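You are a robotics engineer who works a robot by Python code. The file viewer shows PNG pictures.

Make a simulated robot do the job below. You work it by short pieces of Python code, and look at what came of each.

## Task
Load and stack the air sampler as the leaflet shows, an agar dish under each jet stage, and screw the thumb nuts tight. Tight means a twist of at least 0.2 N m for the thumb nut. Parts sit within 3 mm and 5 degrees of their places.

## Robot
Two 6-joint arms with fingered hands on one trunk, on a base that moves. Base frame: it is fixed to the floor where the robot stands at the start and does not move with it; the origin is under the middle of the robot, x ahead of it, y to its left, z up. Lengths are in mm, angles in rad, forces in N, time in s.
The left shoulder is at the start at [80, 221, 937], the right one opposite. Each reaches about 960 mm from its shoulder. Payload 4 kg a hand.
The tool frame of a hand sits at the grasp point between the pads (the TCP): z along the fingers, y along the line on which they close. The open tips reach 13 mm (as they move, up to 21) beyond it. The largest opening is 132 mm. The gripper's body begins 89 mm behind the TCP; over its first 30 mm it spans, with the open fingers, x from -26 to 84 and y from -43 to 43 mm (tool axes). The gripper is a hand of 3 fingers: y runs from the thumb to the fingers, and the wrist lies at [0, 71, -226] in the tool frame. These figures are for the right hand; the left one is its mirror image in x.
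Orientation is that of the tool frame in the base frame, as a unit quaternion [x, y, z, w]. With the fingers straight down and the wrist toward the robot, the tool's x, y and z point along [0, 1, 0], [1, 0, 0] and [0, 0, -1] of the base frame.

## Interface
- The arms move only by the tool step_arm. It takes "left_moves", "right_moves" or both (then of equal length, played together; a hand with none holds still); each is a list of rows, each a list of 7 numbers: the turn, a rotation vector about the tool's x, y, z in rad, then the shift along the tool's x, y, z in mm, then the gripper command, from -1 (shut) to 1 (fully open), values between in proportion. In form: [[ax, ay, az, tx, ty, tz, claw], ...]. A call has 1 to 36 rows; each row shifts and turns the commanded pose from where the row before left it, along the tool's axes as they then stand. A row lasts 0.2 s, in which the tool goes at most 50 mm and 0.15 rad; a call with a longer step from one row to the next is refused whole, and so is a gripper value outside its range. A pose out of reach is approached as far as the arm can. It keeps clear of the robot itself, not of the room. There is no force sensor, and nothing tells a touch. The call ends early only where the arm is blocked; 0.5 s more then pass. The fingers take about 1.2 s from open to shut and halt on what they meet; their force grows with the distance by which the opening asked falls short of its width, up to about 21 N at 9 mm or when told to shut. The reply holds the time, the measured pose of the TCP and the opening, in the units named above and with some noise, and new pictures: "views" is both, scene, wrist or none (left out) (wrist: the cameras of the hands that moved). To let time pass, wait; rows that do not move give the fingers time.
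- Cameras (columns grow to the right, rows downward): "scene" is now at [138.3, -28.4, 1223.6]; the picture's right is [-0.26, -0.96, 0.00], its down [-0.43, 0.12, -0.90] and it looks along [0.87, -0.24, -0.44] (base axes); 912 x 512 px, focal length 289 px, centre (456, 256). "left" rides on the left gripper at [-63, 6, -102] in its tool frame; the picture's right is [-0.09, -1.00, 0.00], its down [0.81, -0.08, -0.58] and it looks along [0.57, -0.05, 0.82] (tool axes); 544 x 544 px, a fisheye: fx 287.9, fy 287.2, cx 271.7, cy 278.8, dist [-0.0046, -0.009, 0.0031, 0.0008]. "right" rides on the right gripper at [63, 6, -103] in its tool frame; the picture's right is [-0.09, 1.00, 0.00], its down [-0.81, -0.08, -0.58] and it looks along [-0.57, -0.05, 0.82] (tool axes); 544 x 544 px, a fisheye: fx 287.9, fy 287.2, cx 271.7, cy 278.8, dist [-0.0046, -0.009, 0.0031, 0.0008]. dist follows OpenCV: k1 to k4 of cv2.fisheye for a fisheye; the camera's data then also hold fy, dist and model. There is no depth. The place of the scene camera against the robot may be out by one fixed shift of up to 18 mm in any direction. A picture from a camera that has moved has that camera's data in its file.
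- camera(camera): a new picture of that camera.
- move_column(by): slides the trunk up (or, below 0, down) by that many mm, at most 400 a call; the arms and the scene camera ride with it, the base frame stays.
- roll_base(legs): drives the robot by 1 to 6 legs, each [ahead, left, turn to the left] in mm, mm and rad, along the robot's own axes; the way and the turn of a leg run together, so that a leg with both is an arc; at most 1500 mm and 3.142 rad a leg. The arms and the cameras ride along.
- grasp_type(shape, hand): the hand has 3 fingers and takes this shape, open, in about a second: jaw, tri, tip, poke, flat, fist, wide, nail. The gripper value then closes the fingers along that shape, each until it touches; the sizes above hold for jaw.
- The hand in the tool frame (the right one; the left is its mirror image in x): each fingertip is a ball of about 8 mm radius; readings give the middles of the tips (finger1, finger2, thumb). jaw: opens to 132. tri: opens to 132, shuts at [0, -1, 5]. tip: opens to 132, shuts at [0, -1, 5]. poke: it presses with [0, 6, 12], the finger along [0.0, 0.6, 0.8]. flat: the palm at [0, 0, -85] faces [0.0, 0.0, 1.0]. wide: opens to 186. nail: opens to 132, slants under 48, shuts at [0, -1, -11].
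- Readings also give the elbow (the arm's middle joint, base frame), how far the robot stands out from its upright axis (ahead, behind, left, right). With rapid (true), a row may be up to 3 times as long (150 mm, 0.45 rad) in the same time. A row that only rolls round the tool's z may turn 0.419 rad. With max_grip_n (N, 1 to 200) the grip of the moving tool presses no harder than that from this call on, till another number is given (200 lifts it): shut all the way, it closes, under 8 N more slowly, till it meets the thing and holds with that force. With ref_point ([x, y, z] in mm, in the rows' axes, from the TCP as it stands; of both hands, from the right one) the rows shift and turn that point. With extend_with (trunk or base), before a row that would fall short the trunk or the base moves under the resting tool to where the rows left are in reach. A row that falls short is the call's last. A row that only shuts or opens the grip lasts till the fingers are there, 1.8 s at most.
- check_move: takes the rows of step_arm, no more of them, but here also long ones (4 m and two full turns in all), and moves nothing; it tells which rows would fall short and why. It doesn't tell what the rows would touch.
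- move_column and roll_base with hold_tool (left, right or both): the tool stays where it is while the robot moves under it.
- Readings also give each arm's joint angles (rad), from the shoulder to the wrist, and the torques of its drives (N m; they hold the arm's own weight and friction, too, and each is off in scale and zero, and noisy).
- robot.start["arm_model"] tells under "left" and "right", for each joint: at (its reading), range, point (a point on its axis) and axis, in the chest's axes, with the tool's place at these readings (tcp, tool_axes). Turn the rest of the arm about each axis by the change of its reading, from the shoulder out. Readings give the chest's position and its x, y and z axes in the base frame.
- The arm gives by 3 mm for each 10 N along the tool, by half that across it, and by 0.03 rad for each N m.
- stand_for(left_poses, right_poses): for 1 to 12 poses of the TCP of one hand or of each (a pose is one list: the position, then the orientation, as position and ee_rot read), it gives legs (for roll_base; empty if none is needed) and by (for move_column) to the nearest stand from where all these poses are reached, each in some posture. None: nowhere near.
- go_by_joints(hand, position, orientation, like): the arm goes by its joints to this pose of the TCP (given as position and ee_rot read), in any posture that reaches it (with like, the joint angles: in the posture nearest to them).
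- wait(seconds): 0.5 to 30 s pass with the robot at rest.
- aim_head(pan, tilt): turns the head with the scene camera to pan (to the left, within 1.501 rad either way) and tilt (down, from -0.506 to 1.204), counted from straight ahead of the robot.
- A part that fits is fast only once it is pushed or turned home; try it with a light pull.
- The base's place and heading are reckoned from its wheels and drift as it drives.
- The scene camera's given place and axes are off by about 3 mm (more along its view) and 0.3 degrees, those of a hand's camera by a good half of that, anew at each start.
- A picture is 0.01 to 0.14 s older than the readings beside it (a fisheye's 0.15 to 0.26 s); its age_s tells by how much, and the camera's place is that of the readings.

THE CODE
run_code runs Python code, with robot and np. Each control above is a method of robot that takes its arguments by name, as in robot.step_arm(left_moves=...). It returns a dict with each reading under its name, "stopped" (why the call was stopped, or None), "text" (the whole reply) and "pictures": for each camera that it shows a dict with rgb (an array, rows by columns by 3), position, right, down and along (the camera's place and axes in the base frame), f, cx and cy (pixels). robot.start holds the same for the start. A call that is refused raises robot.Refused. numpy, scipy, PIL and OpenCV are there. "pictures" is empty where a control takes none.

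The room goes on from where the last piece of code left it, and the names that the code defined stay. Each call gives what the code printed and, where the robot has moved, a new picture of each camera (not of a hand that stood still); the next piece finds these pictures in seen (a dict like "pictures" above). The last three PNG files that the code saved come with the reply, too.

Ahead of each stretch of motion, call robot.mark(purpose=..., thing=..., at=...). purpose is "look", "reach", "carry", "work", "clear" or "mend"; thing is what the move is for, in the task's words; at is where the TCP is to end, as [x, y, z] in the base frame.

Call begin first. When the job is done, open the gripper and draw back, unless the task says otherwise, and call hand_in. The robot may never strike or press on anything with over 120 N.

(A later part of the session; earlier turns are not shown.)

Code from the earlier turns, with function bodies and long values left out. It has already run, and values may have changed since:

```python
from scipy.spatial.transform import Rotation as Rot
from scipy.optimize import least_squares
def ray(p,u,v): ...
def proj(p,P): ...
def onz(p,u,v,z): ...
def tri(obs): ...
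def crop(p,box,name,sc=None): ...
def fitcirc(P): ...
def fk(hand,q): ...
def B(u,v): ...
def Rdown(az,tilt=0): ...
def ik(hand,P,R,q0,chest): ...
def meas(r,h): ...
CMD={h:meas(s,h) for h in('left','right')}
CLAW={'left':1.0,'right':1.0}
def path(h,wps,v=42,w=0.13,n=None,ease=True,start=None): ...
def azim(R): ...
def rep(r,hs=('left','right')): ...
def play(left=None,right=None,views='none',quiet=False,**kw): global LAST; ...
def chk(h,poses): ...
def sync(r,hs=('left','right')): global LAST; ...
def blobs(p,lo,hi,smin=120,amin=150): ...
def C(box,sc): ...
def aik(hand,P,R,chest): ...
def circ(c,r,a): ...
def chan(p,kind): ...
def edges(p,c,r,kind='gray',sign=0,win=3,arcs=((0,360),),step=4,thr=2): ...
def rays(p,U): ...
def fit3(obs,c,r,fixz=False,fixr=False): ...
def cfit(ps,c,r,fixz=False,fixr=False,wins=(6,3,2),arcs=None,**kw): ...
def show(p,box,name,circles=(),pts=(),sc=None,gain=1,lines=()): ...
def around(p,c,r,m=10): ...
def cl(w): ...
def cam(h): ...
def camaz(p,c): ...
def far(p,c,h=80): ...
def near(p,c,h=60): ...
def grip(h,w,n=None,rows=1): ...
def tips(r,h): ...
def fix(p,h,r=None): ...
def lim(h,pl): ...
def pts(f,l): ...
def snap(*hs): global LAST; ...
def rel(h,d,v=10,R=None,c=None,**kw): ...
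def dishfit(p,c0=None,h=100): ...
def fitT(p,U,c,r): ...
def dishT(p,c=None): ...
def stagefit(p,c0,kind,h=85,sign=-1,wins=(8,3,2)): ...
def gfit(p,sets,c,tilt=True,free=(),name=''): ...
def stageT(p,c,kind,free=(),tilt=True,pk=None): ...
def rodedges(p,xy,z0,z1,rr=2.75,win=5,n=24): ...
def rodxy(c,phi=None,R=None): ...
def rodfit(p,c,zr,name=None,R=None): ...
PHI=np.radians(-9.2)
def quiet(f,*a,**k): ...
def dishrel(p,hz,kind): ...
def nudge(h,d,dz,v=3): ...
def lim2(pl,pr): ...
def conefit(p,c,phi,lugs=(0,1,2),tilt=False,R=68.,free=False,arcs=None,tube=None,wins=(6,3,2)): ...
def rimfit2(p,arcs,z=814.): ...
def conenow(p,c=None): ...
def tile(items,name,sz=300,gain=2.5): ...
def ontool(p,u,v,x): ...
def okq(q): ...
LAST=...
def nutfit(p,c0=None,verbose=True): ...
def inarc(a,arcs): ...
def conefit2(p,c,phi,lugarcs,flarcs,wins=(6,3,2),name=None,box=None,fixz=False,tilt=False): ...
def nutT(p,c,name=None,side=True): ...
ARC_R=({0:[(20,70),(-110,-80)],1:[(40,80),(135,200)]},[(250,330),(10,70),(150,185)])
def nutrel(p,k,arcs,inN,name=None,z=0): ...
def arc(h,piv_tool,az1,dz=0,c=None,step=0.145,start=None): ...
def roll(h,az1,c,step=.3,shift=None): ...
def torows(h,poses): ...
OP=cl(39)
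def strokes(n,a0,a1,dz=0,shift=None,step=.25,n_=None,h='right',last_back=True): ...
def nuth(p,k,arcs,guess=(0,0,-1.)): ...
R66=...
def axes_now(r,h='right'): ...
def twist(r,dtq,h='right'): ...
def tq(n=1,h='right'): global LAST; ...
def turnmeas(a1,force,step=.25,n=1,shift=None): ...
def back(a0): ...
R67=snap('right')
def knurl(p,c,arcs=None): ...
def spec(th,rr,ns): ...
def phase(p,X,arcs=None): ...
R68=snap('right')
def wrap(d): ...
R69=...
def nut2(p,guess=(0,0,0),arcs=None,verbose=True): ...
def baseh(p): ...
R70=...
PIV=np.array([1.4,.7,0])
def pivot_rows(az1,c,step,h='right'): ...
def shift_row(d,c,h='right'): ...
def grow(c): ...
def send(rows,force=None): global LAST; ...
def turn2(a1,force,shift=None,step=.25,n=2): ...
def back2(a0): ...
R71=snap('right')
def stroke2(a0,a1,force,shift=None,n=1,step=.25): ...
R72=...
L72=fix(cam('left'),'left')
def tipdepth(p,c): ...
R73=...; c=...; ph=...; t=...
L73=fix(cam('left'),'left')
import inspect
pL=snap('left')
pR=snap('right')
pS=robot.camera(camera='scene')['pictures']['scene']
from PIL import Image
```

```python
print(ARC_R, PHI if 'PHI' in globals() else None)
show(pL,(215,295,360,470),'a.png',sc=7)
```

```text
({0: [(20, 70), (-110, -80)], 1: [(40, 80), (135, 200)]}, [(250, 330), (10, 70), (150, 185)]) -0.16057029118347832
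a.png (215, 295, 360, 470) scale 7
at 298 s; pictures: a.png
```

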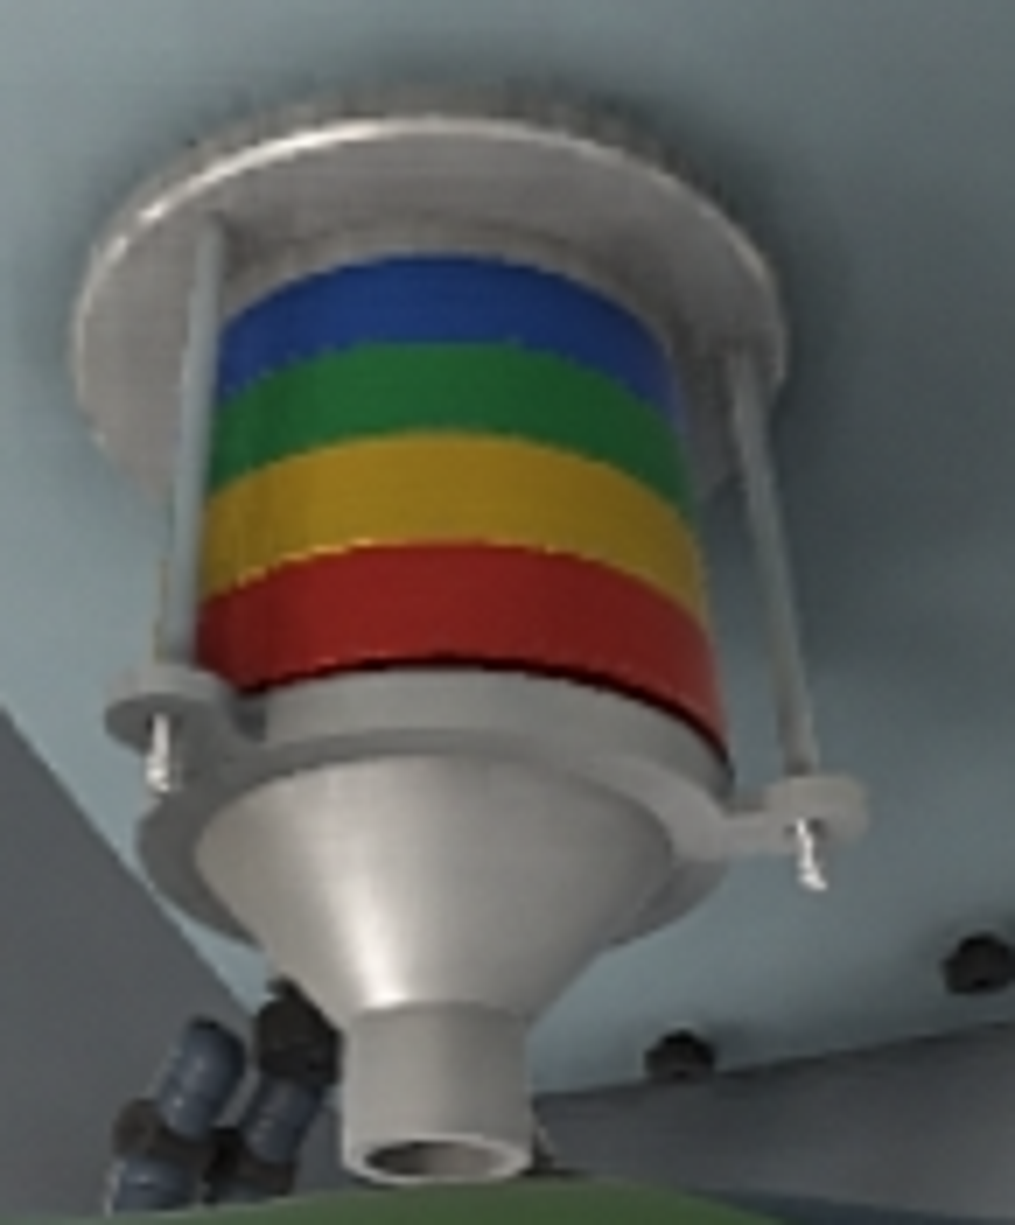

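```python
c,t,ph=nut2(pR,(-1.9,2.8,-.9));tipdepth(pR,c)
sh=pR['Rt']@(t-PIV);sh[2]=0;print(sh)
robot.mark(purpose='mend',thing='thumb nut',at=[float(v) for v in CMD['right'][0]+sh])
rows=shift_row(sh,OP)+pivot_rows(110,OP,.34)+grow(-1)+pivot_rows(202,-1,.25)+grow(OP)
send(rows,10)
R74,L74=snap('right','left')
c,t,ph=nut2(R74,(1.4,.7,-.9));tipdepth(R74,c)
show(L74,(215,295,360,470),'a.png',sc=6)
show(R74,(40,110,380,420),'b.png',sc=3)
```

```text
t 298 nut [647.24 -50.39 952.33] inTool [-2.35  1.8  -0.1 ] phase 21.8 amp 0.084 95
   tip 1.69 below top (r 1.96)
[-2.45   3.048  0.   ]
t 304 nut [652.49 -47.77 951.94] inTool [ 2.15 -5.76  0.23] phase 6.8 amp 0.082 95
   tip 1.98 below top (r 1.94)
a.png (215, 295, 360, 470) scale 6
b.png (40, 110, 380, 420) scale 3
at 304 s; pictures: scene, right, a.png, b.png
```

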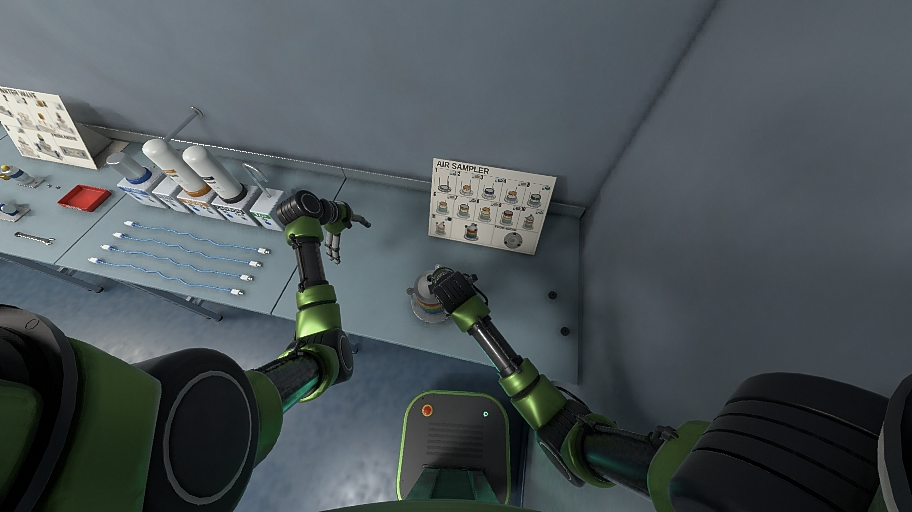

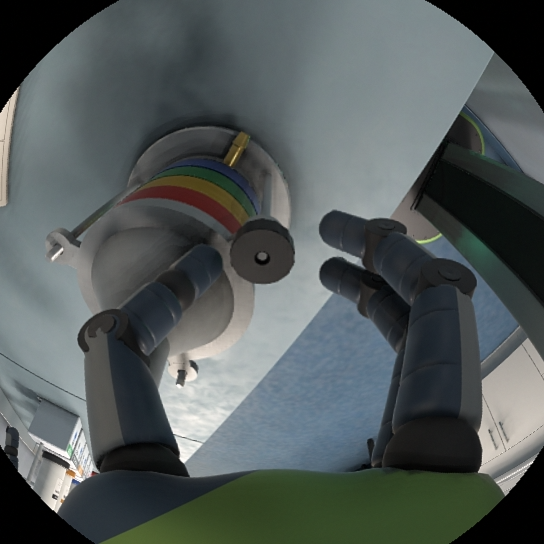

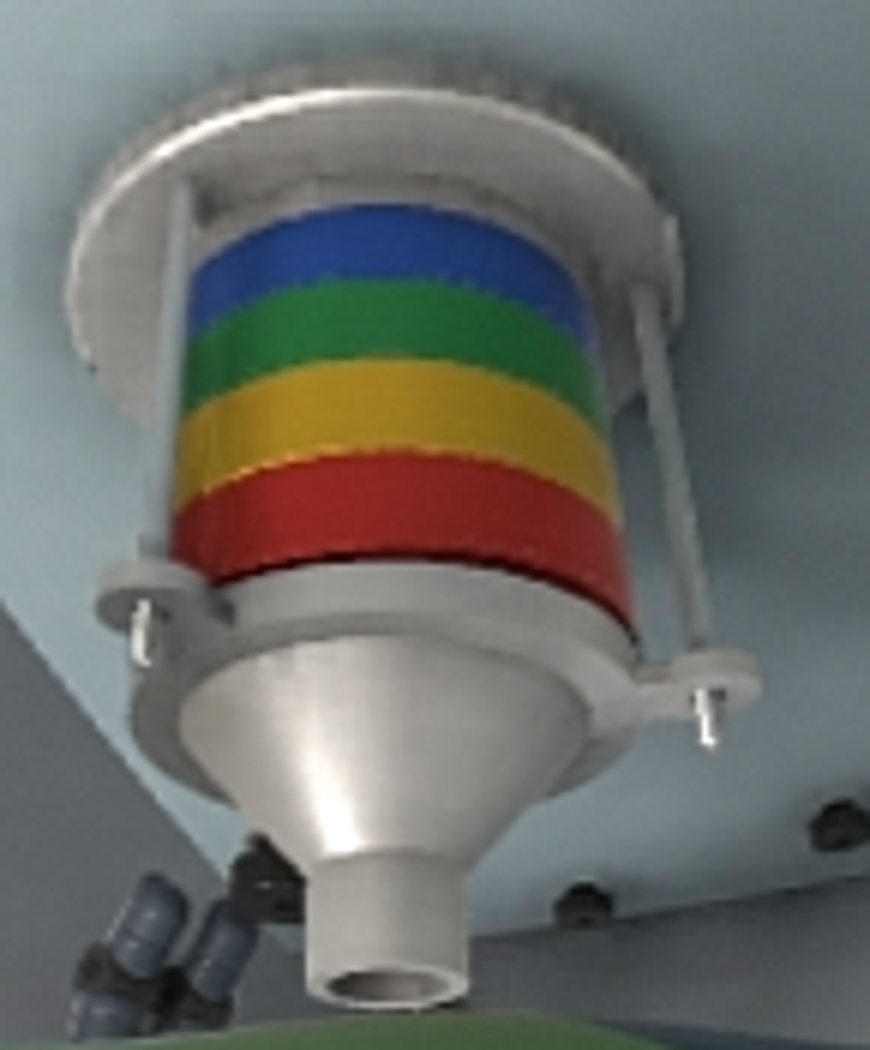

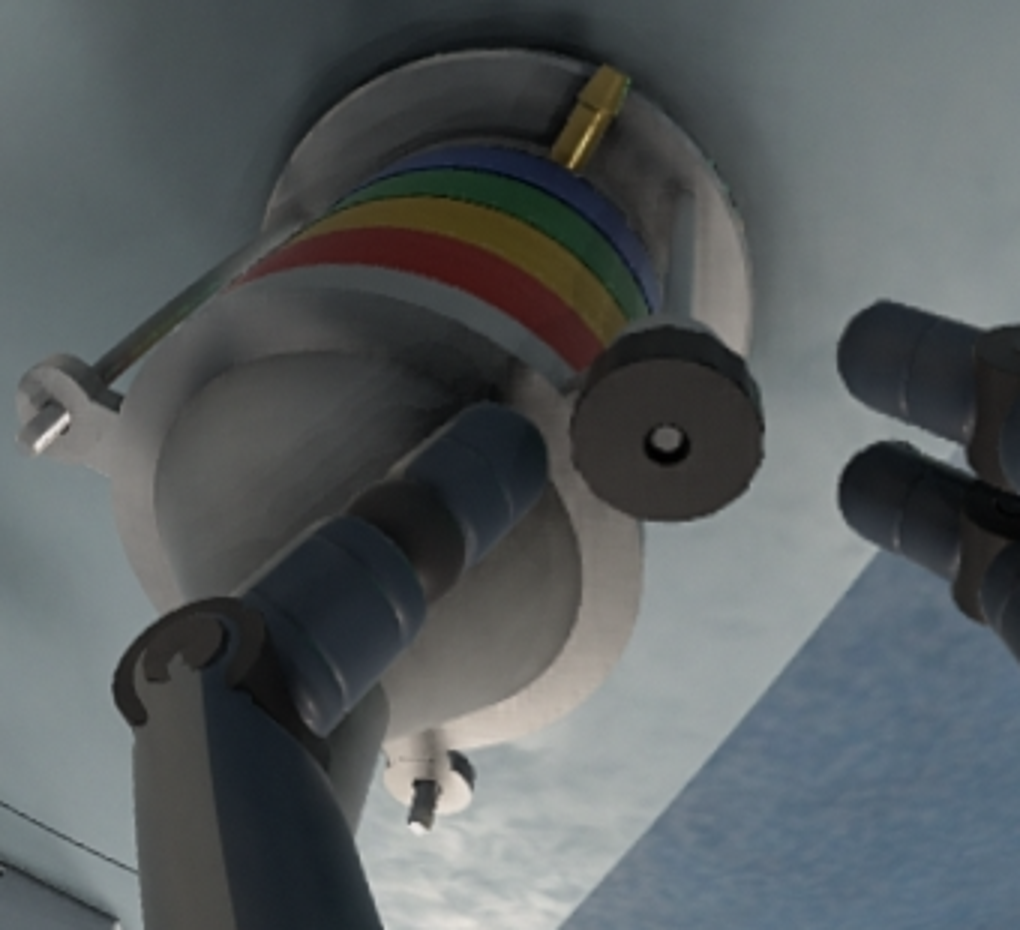

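```python
rep(LAST,['right']);print(LAST['right_fingertips']);print(pR['P'],R74['P'],azim(pR['Rt']),azim(R74['Rt']))
print({k:v for k,v in LAST.items() if k.startswith('right')})
for p,c0 in((pR,[694,-1.5,936]),(R74,[698,1,936])):
    x,Hs=conefit2(p,c0,np.radians(-13),*ARC_R,tilt=False)
    x,Hs=conefit2(p,x[:3],x[3],*ARC_R,tilt=True,wins=(3,2),name='a.png' if p is pR else 'b.png',box=(30,110,330,420))
    print([h.round(1) for h in Hs])
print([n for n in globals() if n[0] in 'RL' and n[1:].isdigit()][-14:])
```

```text
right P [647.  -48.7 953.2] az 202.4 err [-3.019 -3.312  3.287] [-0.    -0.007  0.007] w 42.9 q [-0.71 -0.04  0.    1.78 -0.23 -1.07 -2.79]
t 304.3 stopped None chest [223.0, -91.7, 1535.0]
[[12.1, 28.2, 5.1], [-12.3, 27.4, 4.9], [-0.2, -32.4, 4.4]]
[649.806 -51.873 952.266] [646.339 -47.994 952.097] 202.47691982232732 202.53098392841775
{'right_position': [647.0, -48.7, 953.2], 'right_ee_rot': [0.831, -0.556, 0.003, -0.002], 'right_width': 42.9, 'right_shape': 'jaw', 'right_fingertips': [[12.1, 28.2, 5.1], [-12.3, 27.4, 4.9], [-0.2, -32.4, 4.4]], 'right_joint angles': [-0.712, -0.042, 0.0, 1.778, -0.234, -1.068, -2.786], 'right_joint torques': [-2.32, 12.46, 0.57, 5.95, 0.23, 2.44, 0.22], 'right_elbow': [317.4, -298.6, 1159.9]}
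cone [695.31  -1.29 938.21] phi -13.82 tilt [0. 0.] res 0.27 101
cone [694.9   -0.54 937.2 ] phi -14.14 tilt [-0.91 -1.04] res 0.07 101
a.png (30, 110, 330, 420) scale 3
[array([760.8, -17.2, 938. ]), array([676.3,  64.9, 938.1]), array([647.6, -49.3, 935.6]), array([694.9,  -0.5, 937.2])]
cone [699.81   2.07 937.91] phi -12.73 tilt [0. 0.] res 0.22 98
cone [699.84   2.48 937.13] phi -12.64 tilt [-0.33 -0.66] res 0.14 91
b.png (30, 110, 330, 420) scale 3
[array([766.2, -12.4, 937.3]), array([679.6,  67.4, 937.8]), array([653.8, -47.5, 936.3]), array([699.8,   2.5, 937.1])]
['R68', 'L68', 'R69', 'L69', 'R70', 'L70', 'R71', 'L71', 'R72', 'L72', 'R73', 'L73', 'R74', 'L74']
at 304 s; pictures: a.png, b.png
```

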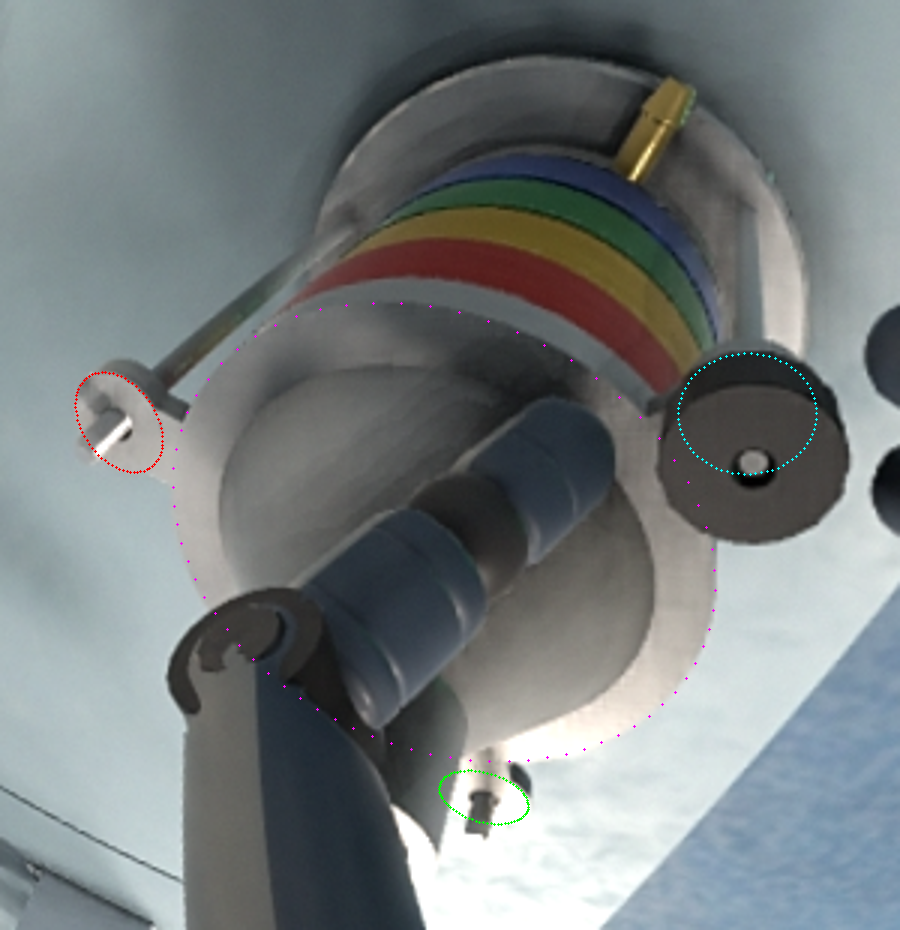

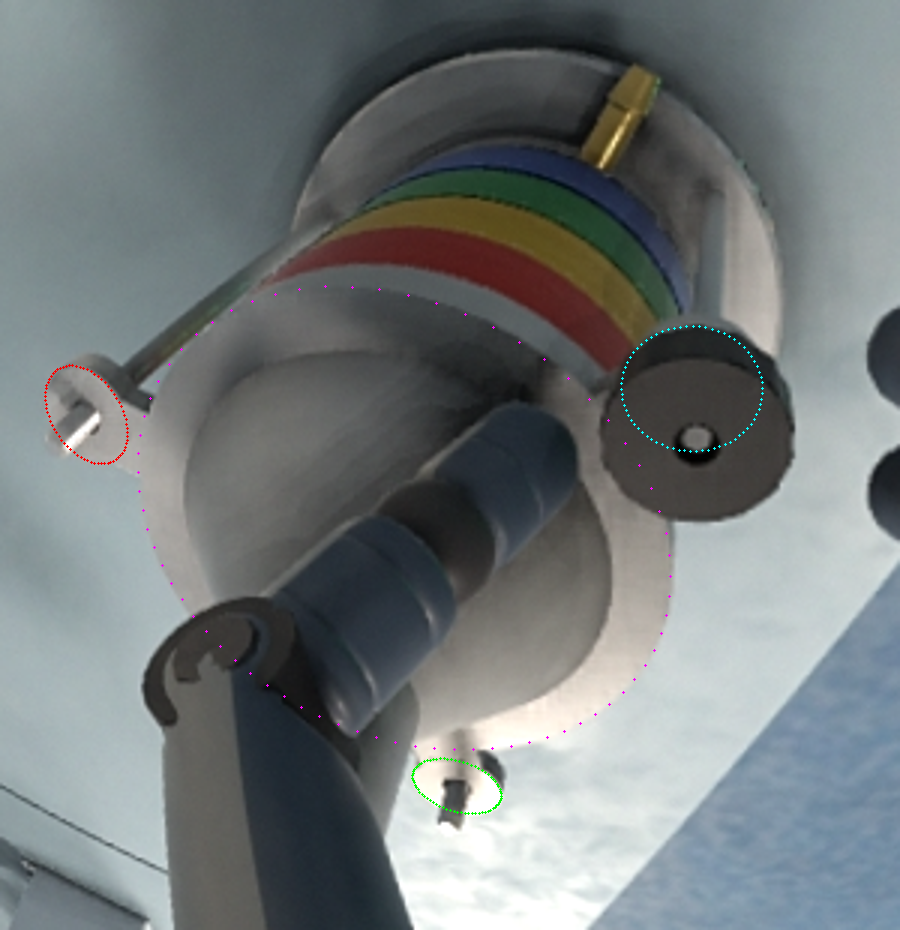

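```python
R75,L75=snap('right','left')
rep(LAST,['right']);print(LAST['right_fingertips'],LAST['right_joint torques'])
show(R75,(60,180,400,480),'a.png',sc=3,gain=1.5)
show(R72,(60,180,400,480),'b.png',sc=3,gain=1.5)
show(L75,(225,400,320,480),'c.png',sc=10,gain=1.5)
for n in ['R68','R69','R70','R71','R72','R73','R74','R75']:
    p=globals()[n];print(n,p['P'].round(2),round(azim(p['Rt']),1))
```

```text
right P [647.1 -48.6 953.2] az 202.4 err [-2.919 -3.212  3.287] [ 0.001 -0.01   0.007] w 42.8 q [-0.71 -0.04  0.    1.78 -0.23 -1.07 -2.79]
t 304.8 stopped None chest [223.1, -91.7, 1535.0]
[[12.1, 28.2, 5.1], [-12.3, 27.4, 4.9], [-0.2, -32.4, 4.4]] [-1.96, 12.64, 0.41, 6.05, 0.29, 2.54, 0.24]
a.png (60, 180, 400, 480) scale 3
b.png (60, 180, 400, 480) scale 3
c.png (225, 400, 320, 480) scale 10
R68 [655.76 -53.78 951.94] 202.0
R69 [655.68 -53.08 952.2 ] 202.3
R70 [653.82 -51.43 951.63] 202.5
R71 [649.65 -49.36 951.39] 202.7
R72 [650.07 -49.42 951.44] 202.5
R73 [651.22 -51.94 951.26] 202.5
R74 [646.34 -47.99 952.1 ] 202.5
R75 [646.36 -47.98 952.1 ] 202.5
at 305 s; pictures: scene, a.png, b.png, c.png
```

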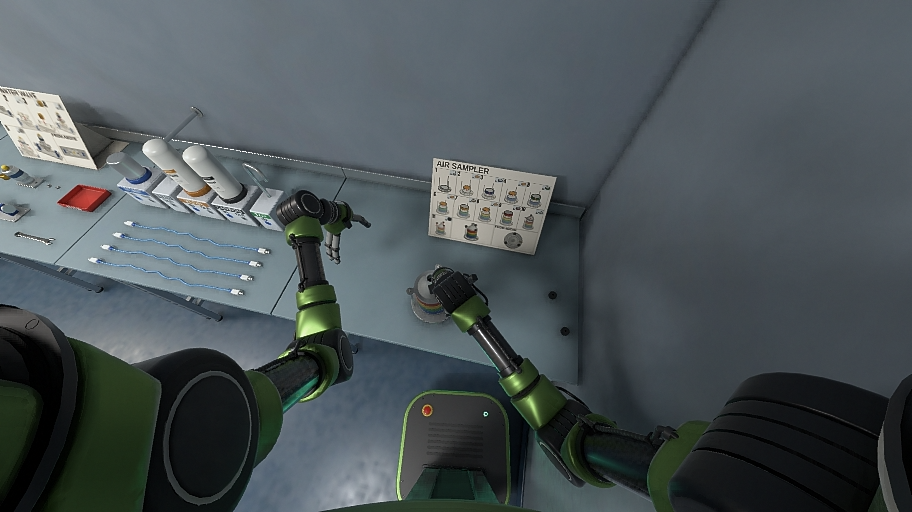

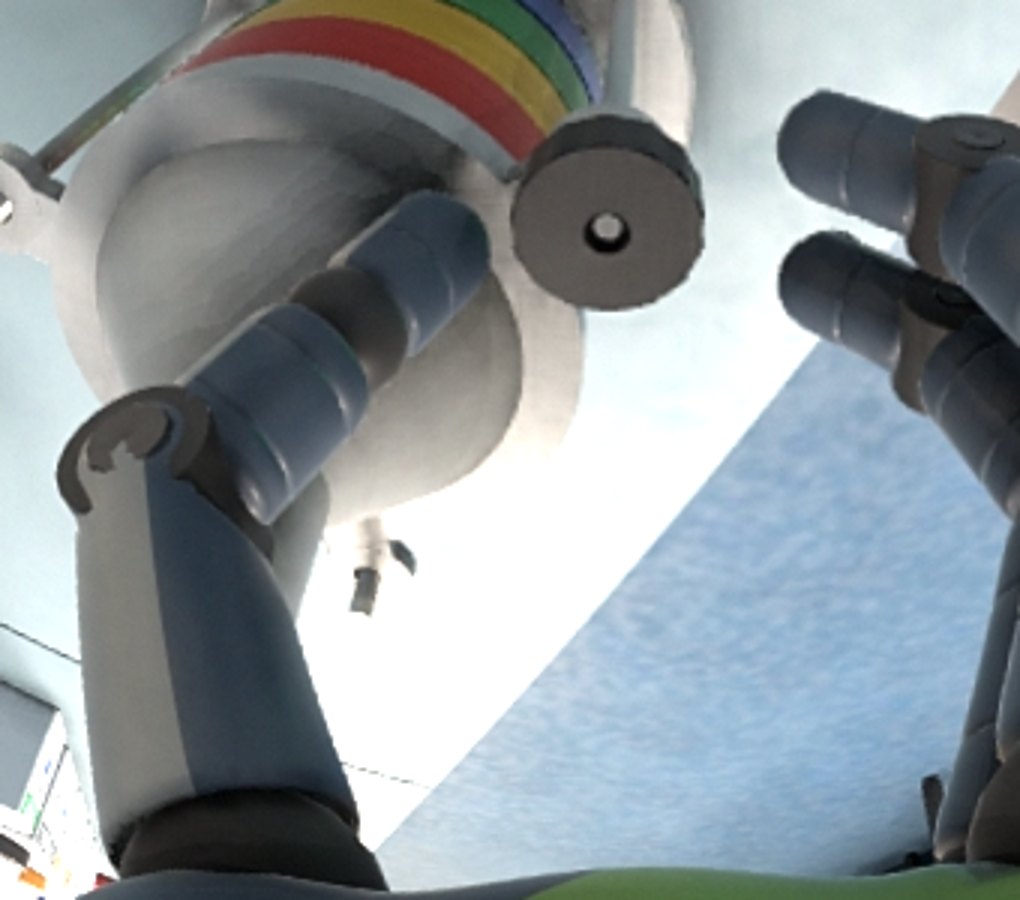

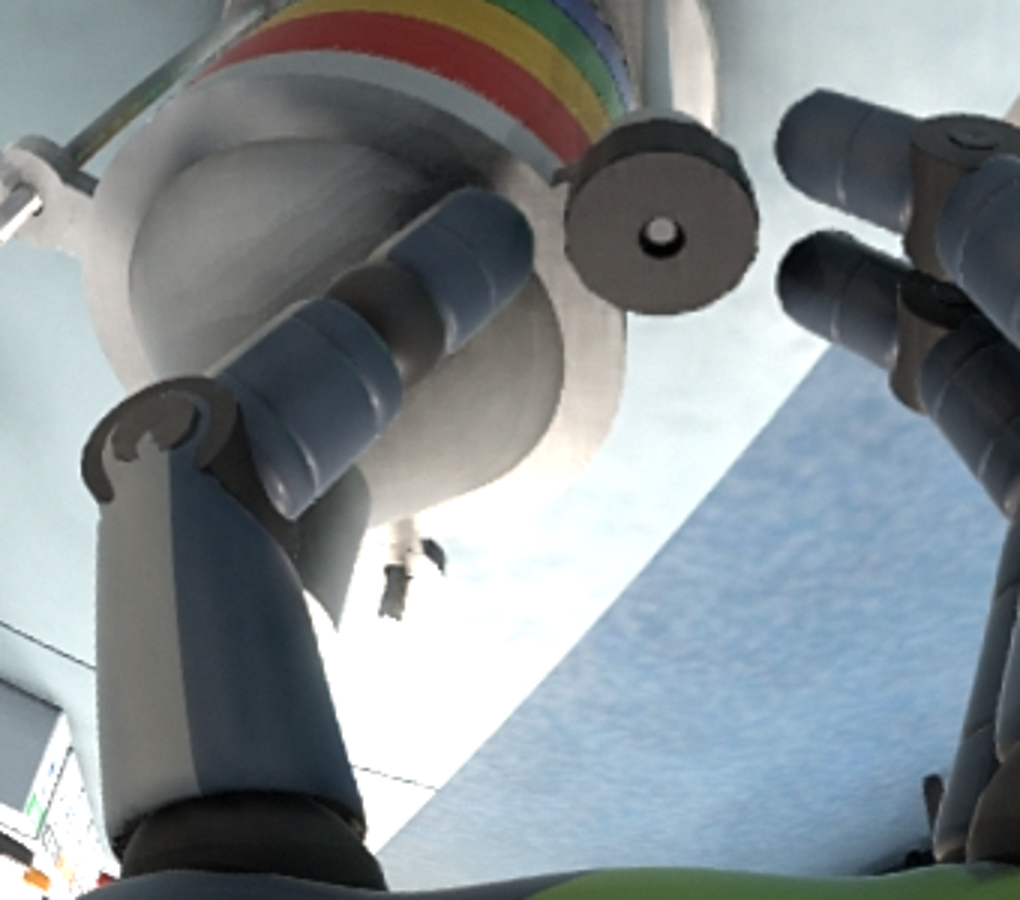

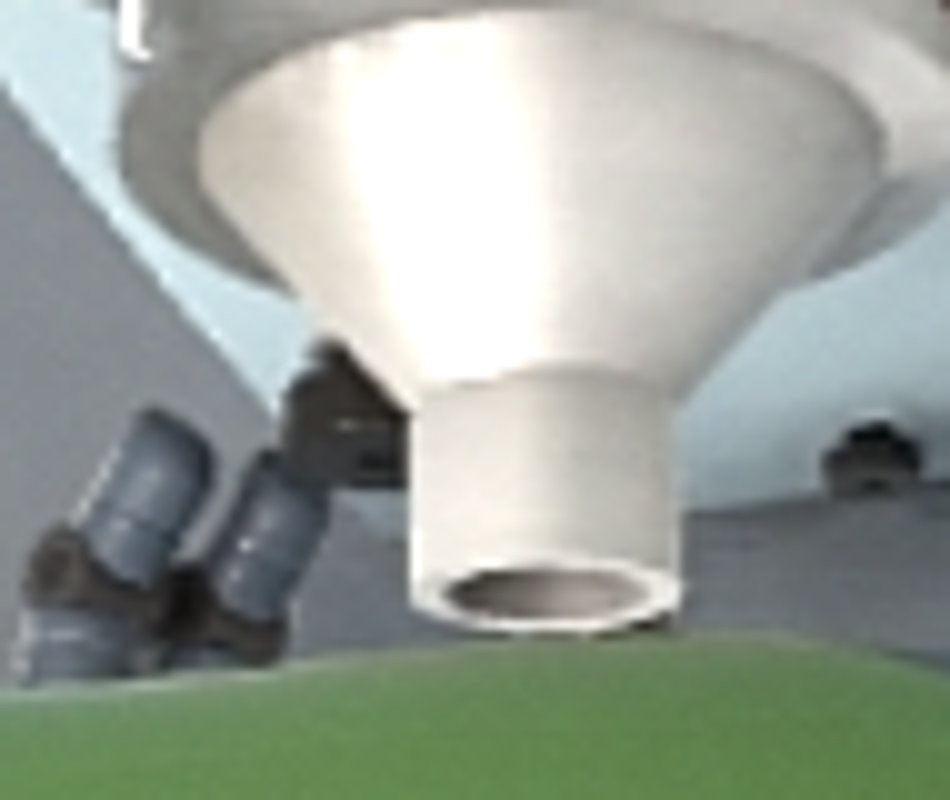

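```python
def rrows(d,c,step):
    d=np.radians(d);n=int(np.ceil(abs(d)/step+.7));wt=np.ones(n);wt[0]=.75;wt[-1]=.55;da=d*wt/wt.sum()
    return [[0,0,float(-a),0,0,0,float(c)] for a in da]
def sendr(rows,ref=None,force=None):
    global LAST
    kw={} if force is None else dict(max_grip_n=force)
    if ref is not None: kw['ref_point']=[float(ref[0]),float(ref[1]),0.]
    r=robot.step_arm(right_moves=rows,**kw);LAST=r;CLAW['right']=rows[-1][6]
    R=CMD['right'][1]
    for w in rows: R=R@Rot.from_rotvec(w[:3]).as_matrix()
    CMD['right']=(meas(r,'right')[0],R)
    if r['stopped']: print('STOPPED',r['text'])
    return r
def srow(t,c): return [[0,0,0,float(t[0]),float(t[1]),float(t[2]) if len(t)>2 else 0.,float(c)]]
def ftnut(r=None):
    F=np.array((r or LAST)['right_fingertips'])[:,:2]
    o=least_squares(lambda x:np.linalg.norm(F-x[:2],axis=1)-x[2],[0,0,21.]);return o.x
def yaw(): return azim(CMD['right'][1])
def gap(p,name=None):
    """darkness-weighted width of the slit between red stage and cone, px"""
    I=p['rgb'].astype(float);o=[]
    for u in range(268,300,2):
        col=I[370:410,u:u+2].mean(1);red=(col[:,0]-col[:,1])
        i=np.where(red>.5*red.max())[0].max();g=col[i+4:i+7].mean(0);r_=col[i-5:i-2].mean(0)
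        seg=col[i-2:i+5];b=np.clip((seg[:,1]-r_[1])/(g[1]-r_[1]),0,1);a=np.clip((seg[:,0]-b*g[0])/r_[0],0,1.2)
        o.append((1-a-b).sum())
    return round(float(np.median(o)),2)
print([(n,gap(globals()[n])) for n in ['L68','L69','L70','L71','L72','L73','L74','L75']])
c,t,ph=nut2(R75,(2.1,-5.8,0))
robot.mark(purpose='mend',thing='thumb nut',at=[float(v) for v in c])
sendr(rrows(112-yaw(),OP,.3)+srow(t[:2],OP),ref=t)
R76=snap('right');rep(LAST,['right']);print(LAST['right_fingertips'])
c,t,ph=nut2(R76,(0,0,0));tipdepth(R76,c)
show(R76,(100,130,420,420),'a.png',sc=3,circles=[(c,13.55)])
```

```text
[('L68', -0.1), ('L69', -0.06), ('L70', -0.03), ('L71', -0.01), ('L72', -0.03), ('L73', 1.43), ('L74', 1.35), ('L75', 1.39)]
t 305 nut [652.43 -47.73 951.54] inTool [ 2.09 -5.69  0.63] phase 6.5 amp 0.099 95
right P [655.7 -44.4 949.2] az 112.3 err [ 1.6  0.7 -1.3] [-0.001  0.006  0.005] w 40.3 q [-0.8   0.23  0.    1.45 -0.68 -1.91 -1.32]
t 307.6 stopped None chest [226.6, -89.5, 1534.5]
[[12.1, 28.2, 5.1], [-12.3, 27.4, 4.9], [-0.2, -28.6, 3.2]]
t 308 nut [654.88 -49.83 952.87] inTool [ 0.67 -4.06 -2.58] phase 6.2 amp 0.142 82
   tip 2.20 below top (r 1.99)
a.png (100, 130, 420, 420) scale 3
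at 308 s; pictures: scene, right, a.png
```

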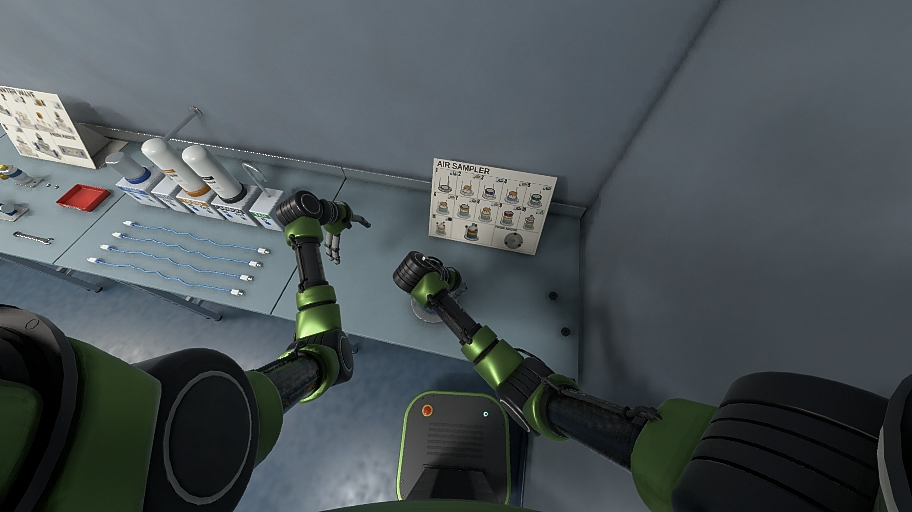

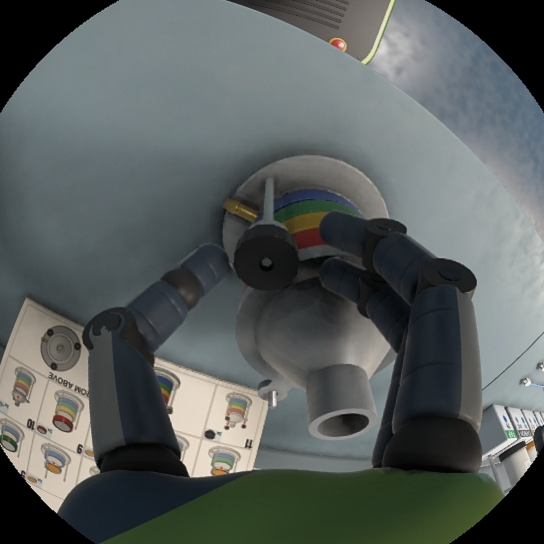

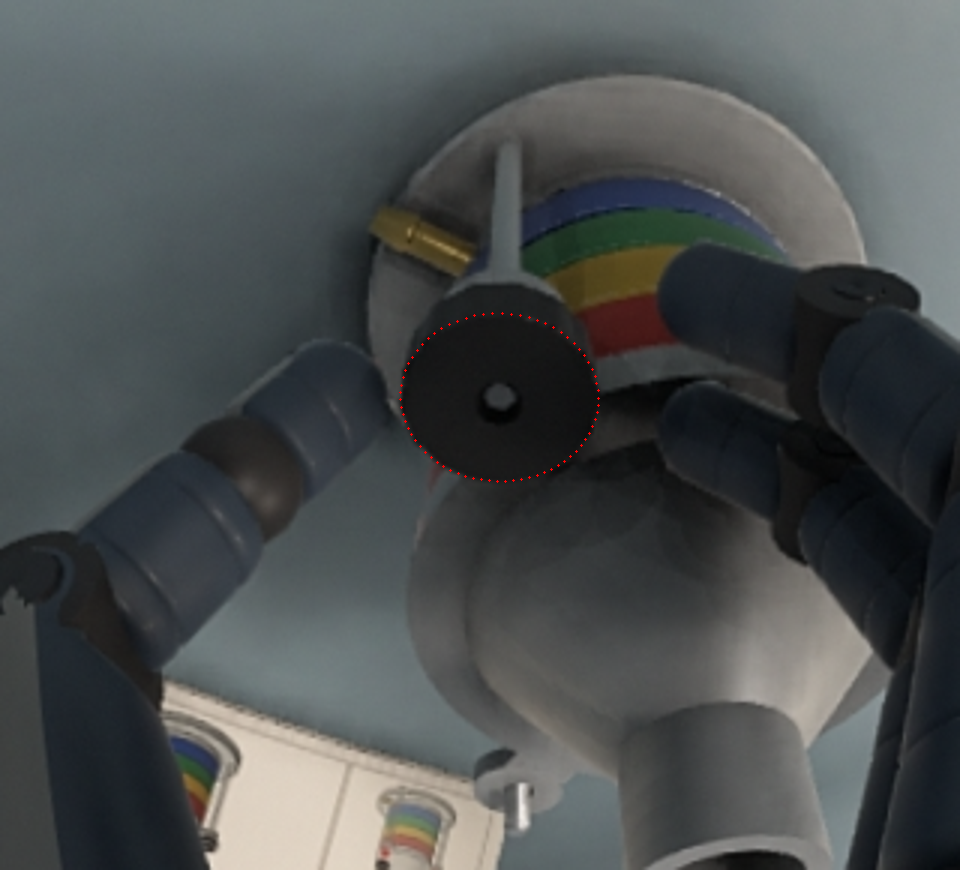

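```python
L76=fix(cam('left'),'left');print(gap(L76),LAST['right_joint torques'])
robot.mark(purpose='mend',thing='thumb nut',at=[654.5,-49.,953.3])
sendr(srow([t[0],t[1]+.3,-4.0],OP))
R77,L77=snap('right','left');rep(LAST,['right']);print(LAST['right_fingertips'],gap(L77),LAST['right_joint torques'])
c,t,ph=nut2(R77,(0,0,1));tipdepth(R77,c)
show(R77,(100,130,420,420),'a.png',sc=3,circles=[(c,13.55)],gain=1.5)
show(L77,(215,295,360,470),'b.png',sc=6)
```

```text
1.6 [-1.13, 13.8, 0.43, 6.09, -0.34, -0.1, -0.12]
right P [656.2 -48.4 954.1] az 112.3 err [ 0.  -0.1  0. ] [-0.003  0.004  0.005] w 40.3 q [-0.8   0.22  0.    1.47 -0.68 -1.92 -1.34]
t 308.9 stopped None chest [226.5, -89.5, 1534.5]
[[12.1, 28.2, 5.1], [-12.3, 27.4, 4.9], [-0.2, -28.6, 3.2]] 1.8 [-1.5, 13.82, 0.61, 5.97, -0.32, -0.07, -0.12]
t 309 nut [654.82 -49.27 952.9 ] inTool [-0.   -0.99  1.11] phase 8.6 amp 0.037 83
   tip 1.98 below top (r 1.97)
a.png (100, 130, 420, 420) scale 3
b.png (215, 295, 360, 470) scale 6
at 309 s; pictures: scene, right, a.png, b.png
```

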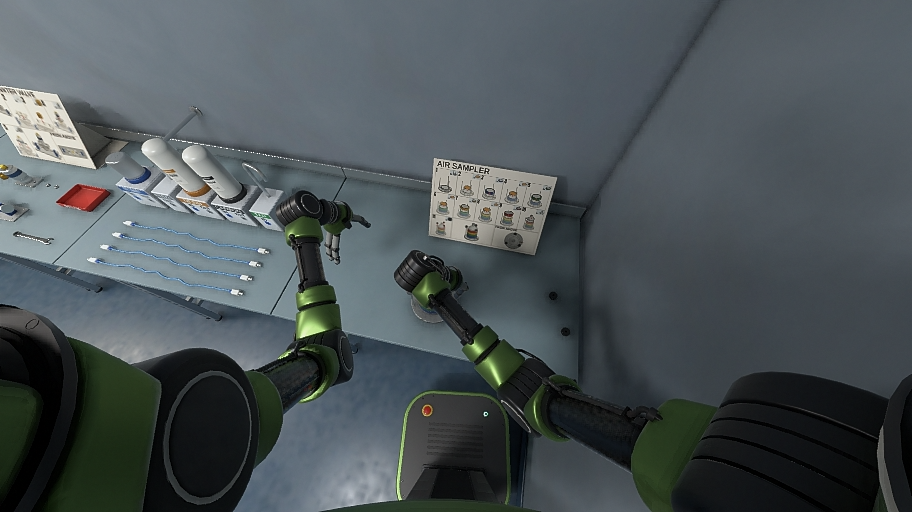

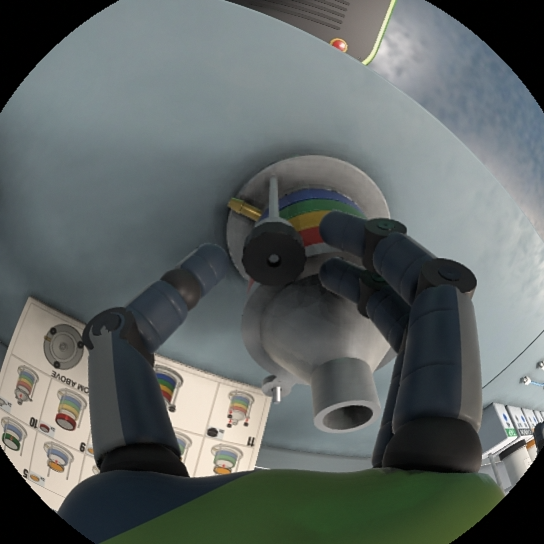

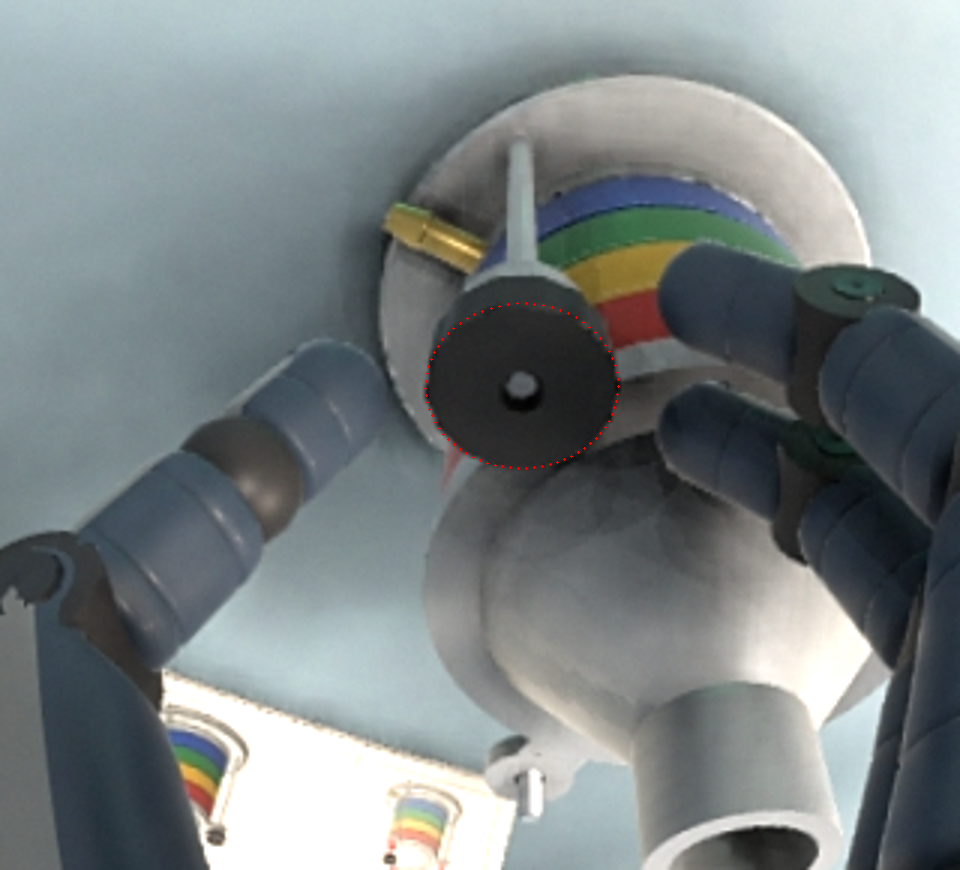

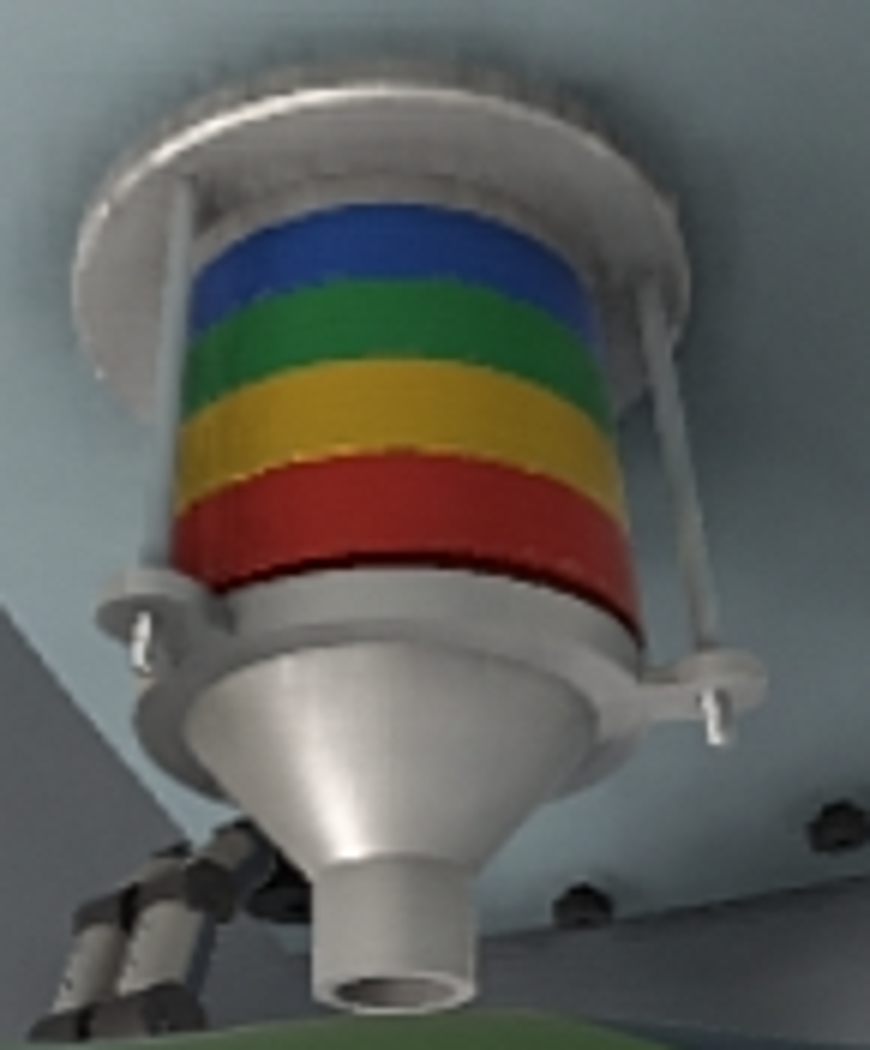

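```python
robot.mark(purpose='mend',thing='thumb nut',at=[656.,-48.5,954.])
sendr(grow(-1),force=10);n=ftnut();print(LAST['right_fingertips'],n.round(2));rep(LAST,['right'])
sendr(rrows(196-yaw(),-1,.25),ref=n);n=ftnut();print(LAST['right_fingertips'],n.round(2));rep(LAST,['right'])
sendr(grow(OP))
R78,L78=snap('right','left');rep(LAST,['right']);print(LAST['right_fingertips'],gap(L78),LAST['right_joint torques'])
c,t,ph=nut2(R78,(0,0,1));tipdepth(R78,c)
show(R78,(40,110,400,420),'a.png',sc=3,circles=[(c,13.55)],gain=1.3)
show(L78,(215,295,360,470),'b.png',sc=6)
```

```text
[[12.2, 16.5, 4.2], [-11.4, 16.1, 5.2], [-0.4, -19.2, 3.0]] [ 0.67  0.5  19.73]
right P [656.4 -48.7 954.1] az 112.3 err [0. 0. 0.] [-0.001  0.006  0.005] w 21.2 q [-0.8   0.22  0.    1.47 -0.68 -1.92 -1.34]
t 310.5 stopped None chest [226.7, -89.8, 1534.4]
[[12.2, 16.5, 4.2], [-12.0, 16.3, 3.8], [-0.4, -19.2, 3.0]] [ 0.23  0.65 19.86]
right P [656.6 -48.4 954.5] az 196.3 err [0. 0. 0.] [-0.002  0.004  0.005] w 21.1 q [-0.72 -0.02  0.    1.76 -0.3  -1.11 -2.67]
t 312.5 stopped None chest [226.4, -89.8, 1534.5]
right P [655.5 -49.4 955.5] az 196.3 err [ 0.   0.  -0.1] [-0.002  0.004  0.005] w 40.2 q [-0.72 -0.02  0.    1.76 -0.3  -1.11 -2.67]
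t 314.3 stopped None chest [227.2, -89.6, 1536.1]
[[12.2, 27.2, 5.1], [-11.5, 27.2, 5.3], [-1.1, -27.7, 3.9]] 0.46 [-1.53, 9.48, 0.47, 6.58, -0.12, 0.46, -0.13]
t 314 nut [656.28 -47.89 953.25] inTool [ 0.35 -0.85  1.16] phase 12.1 amp 0.123 95
   tip 1.98 below top (r 1.82)
a.png (40, 110, 400, 420) scale 3
b.png (215, 295, 360, 470) scale 6
at 314 s; pictures: scene, right, a.png, b.png
```

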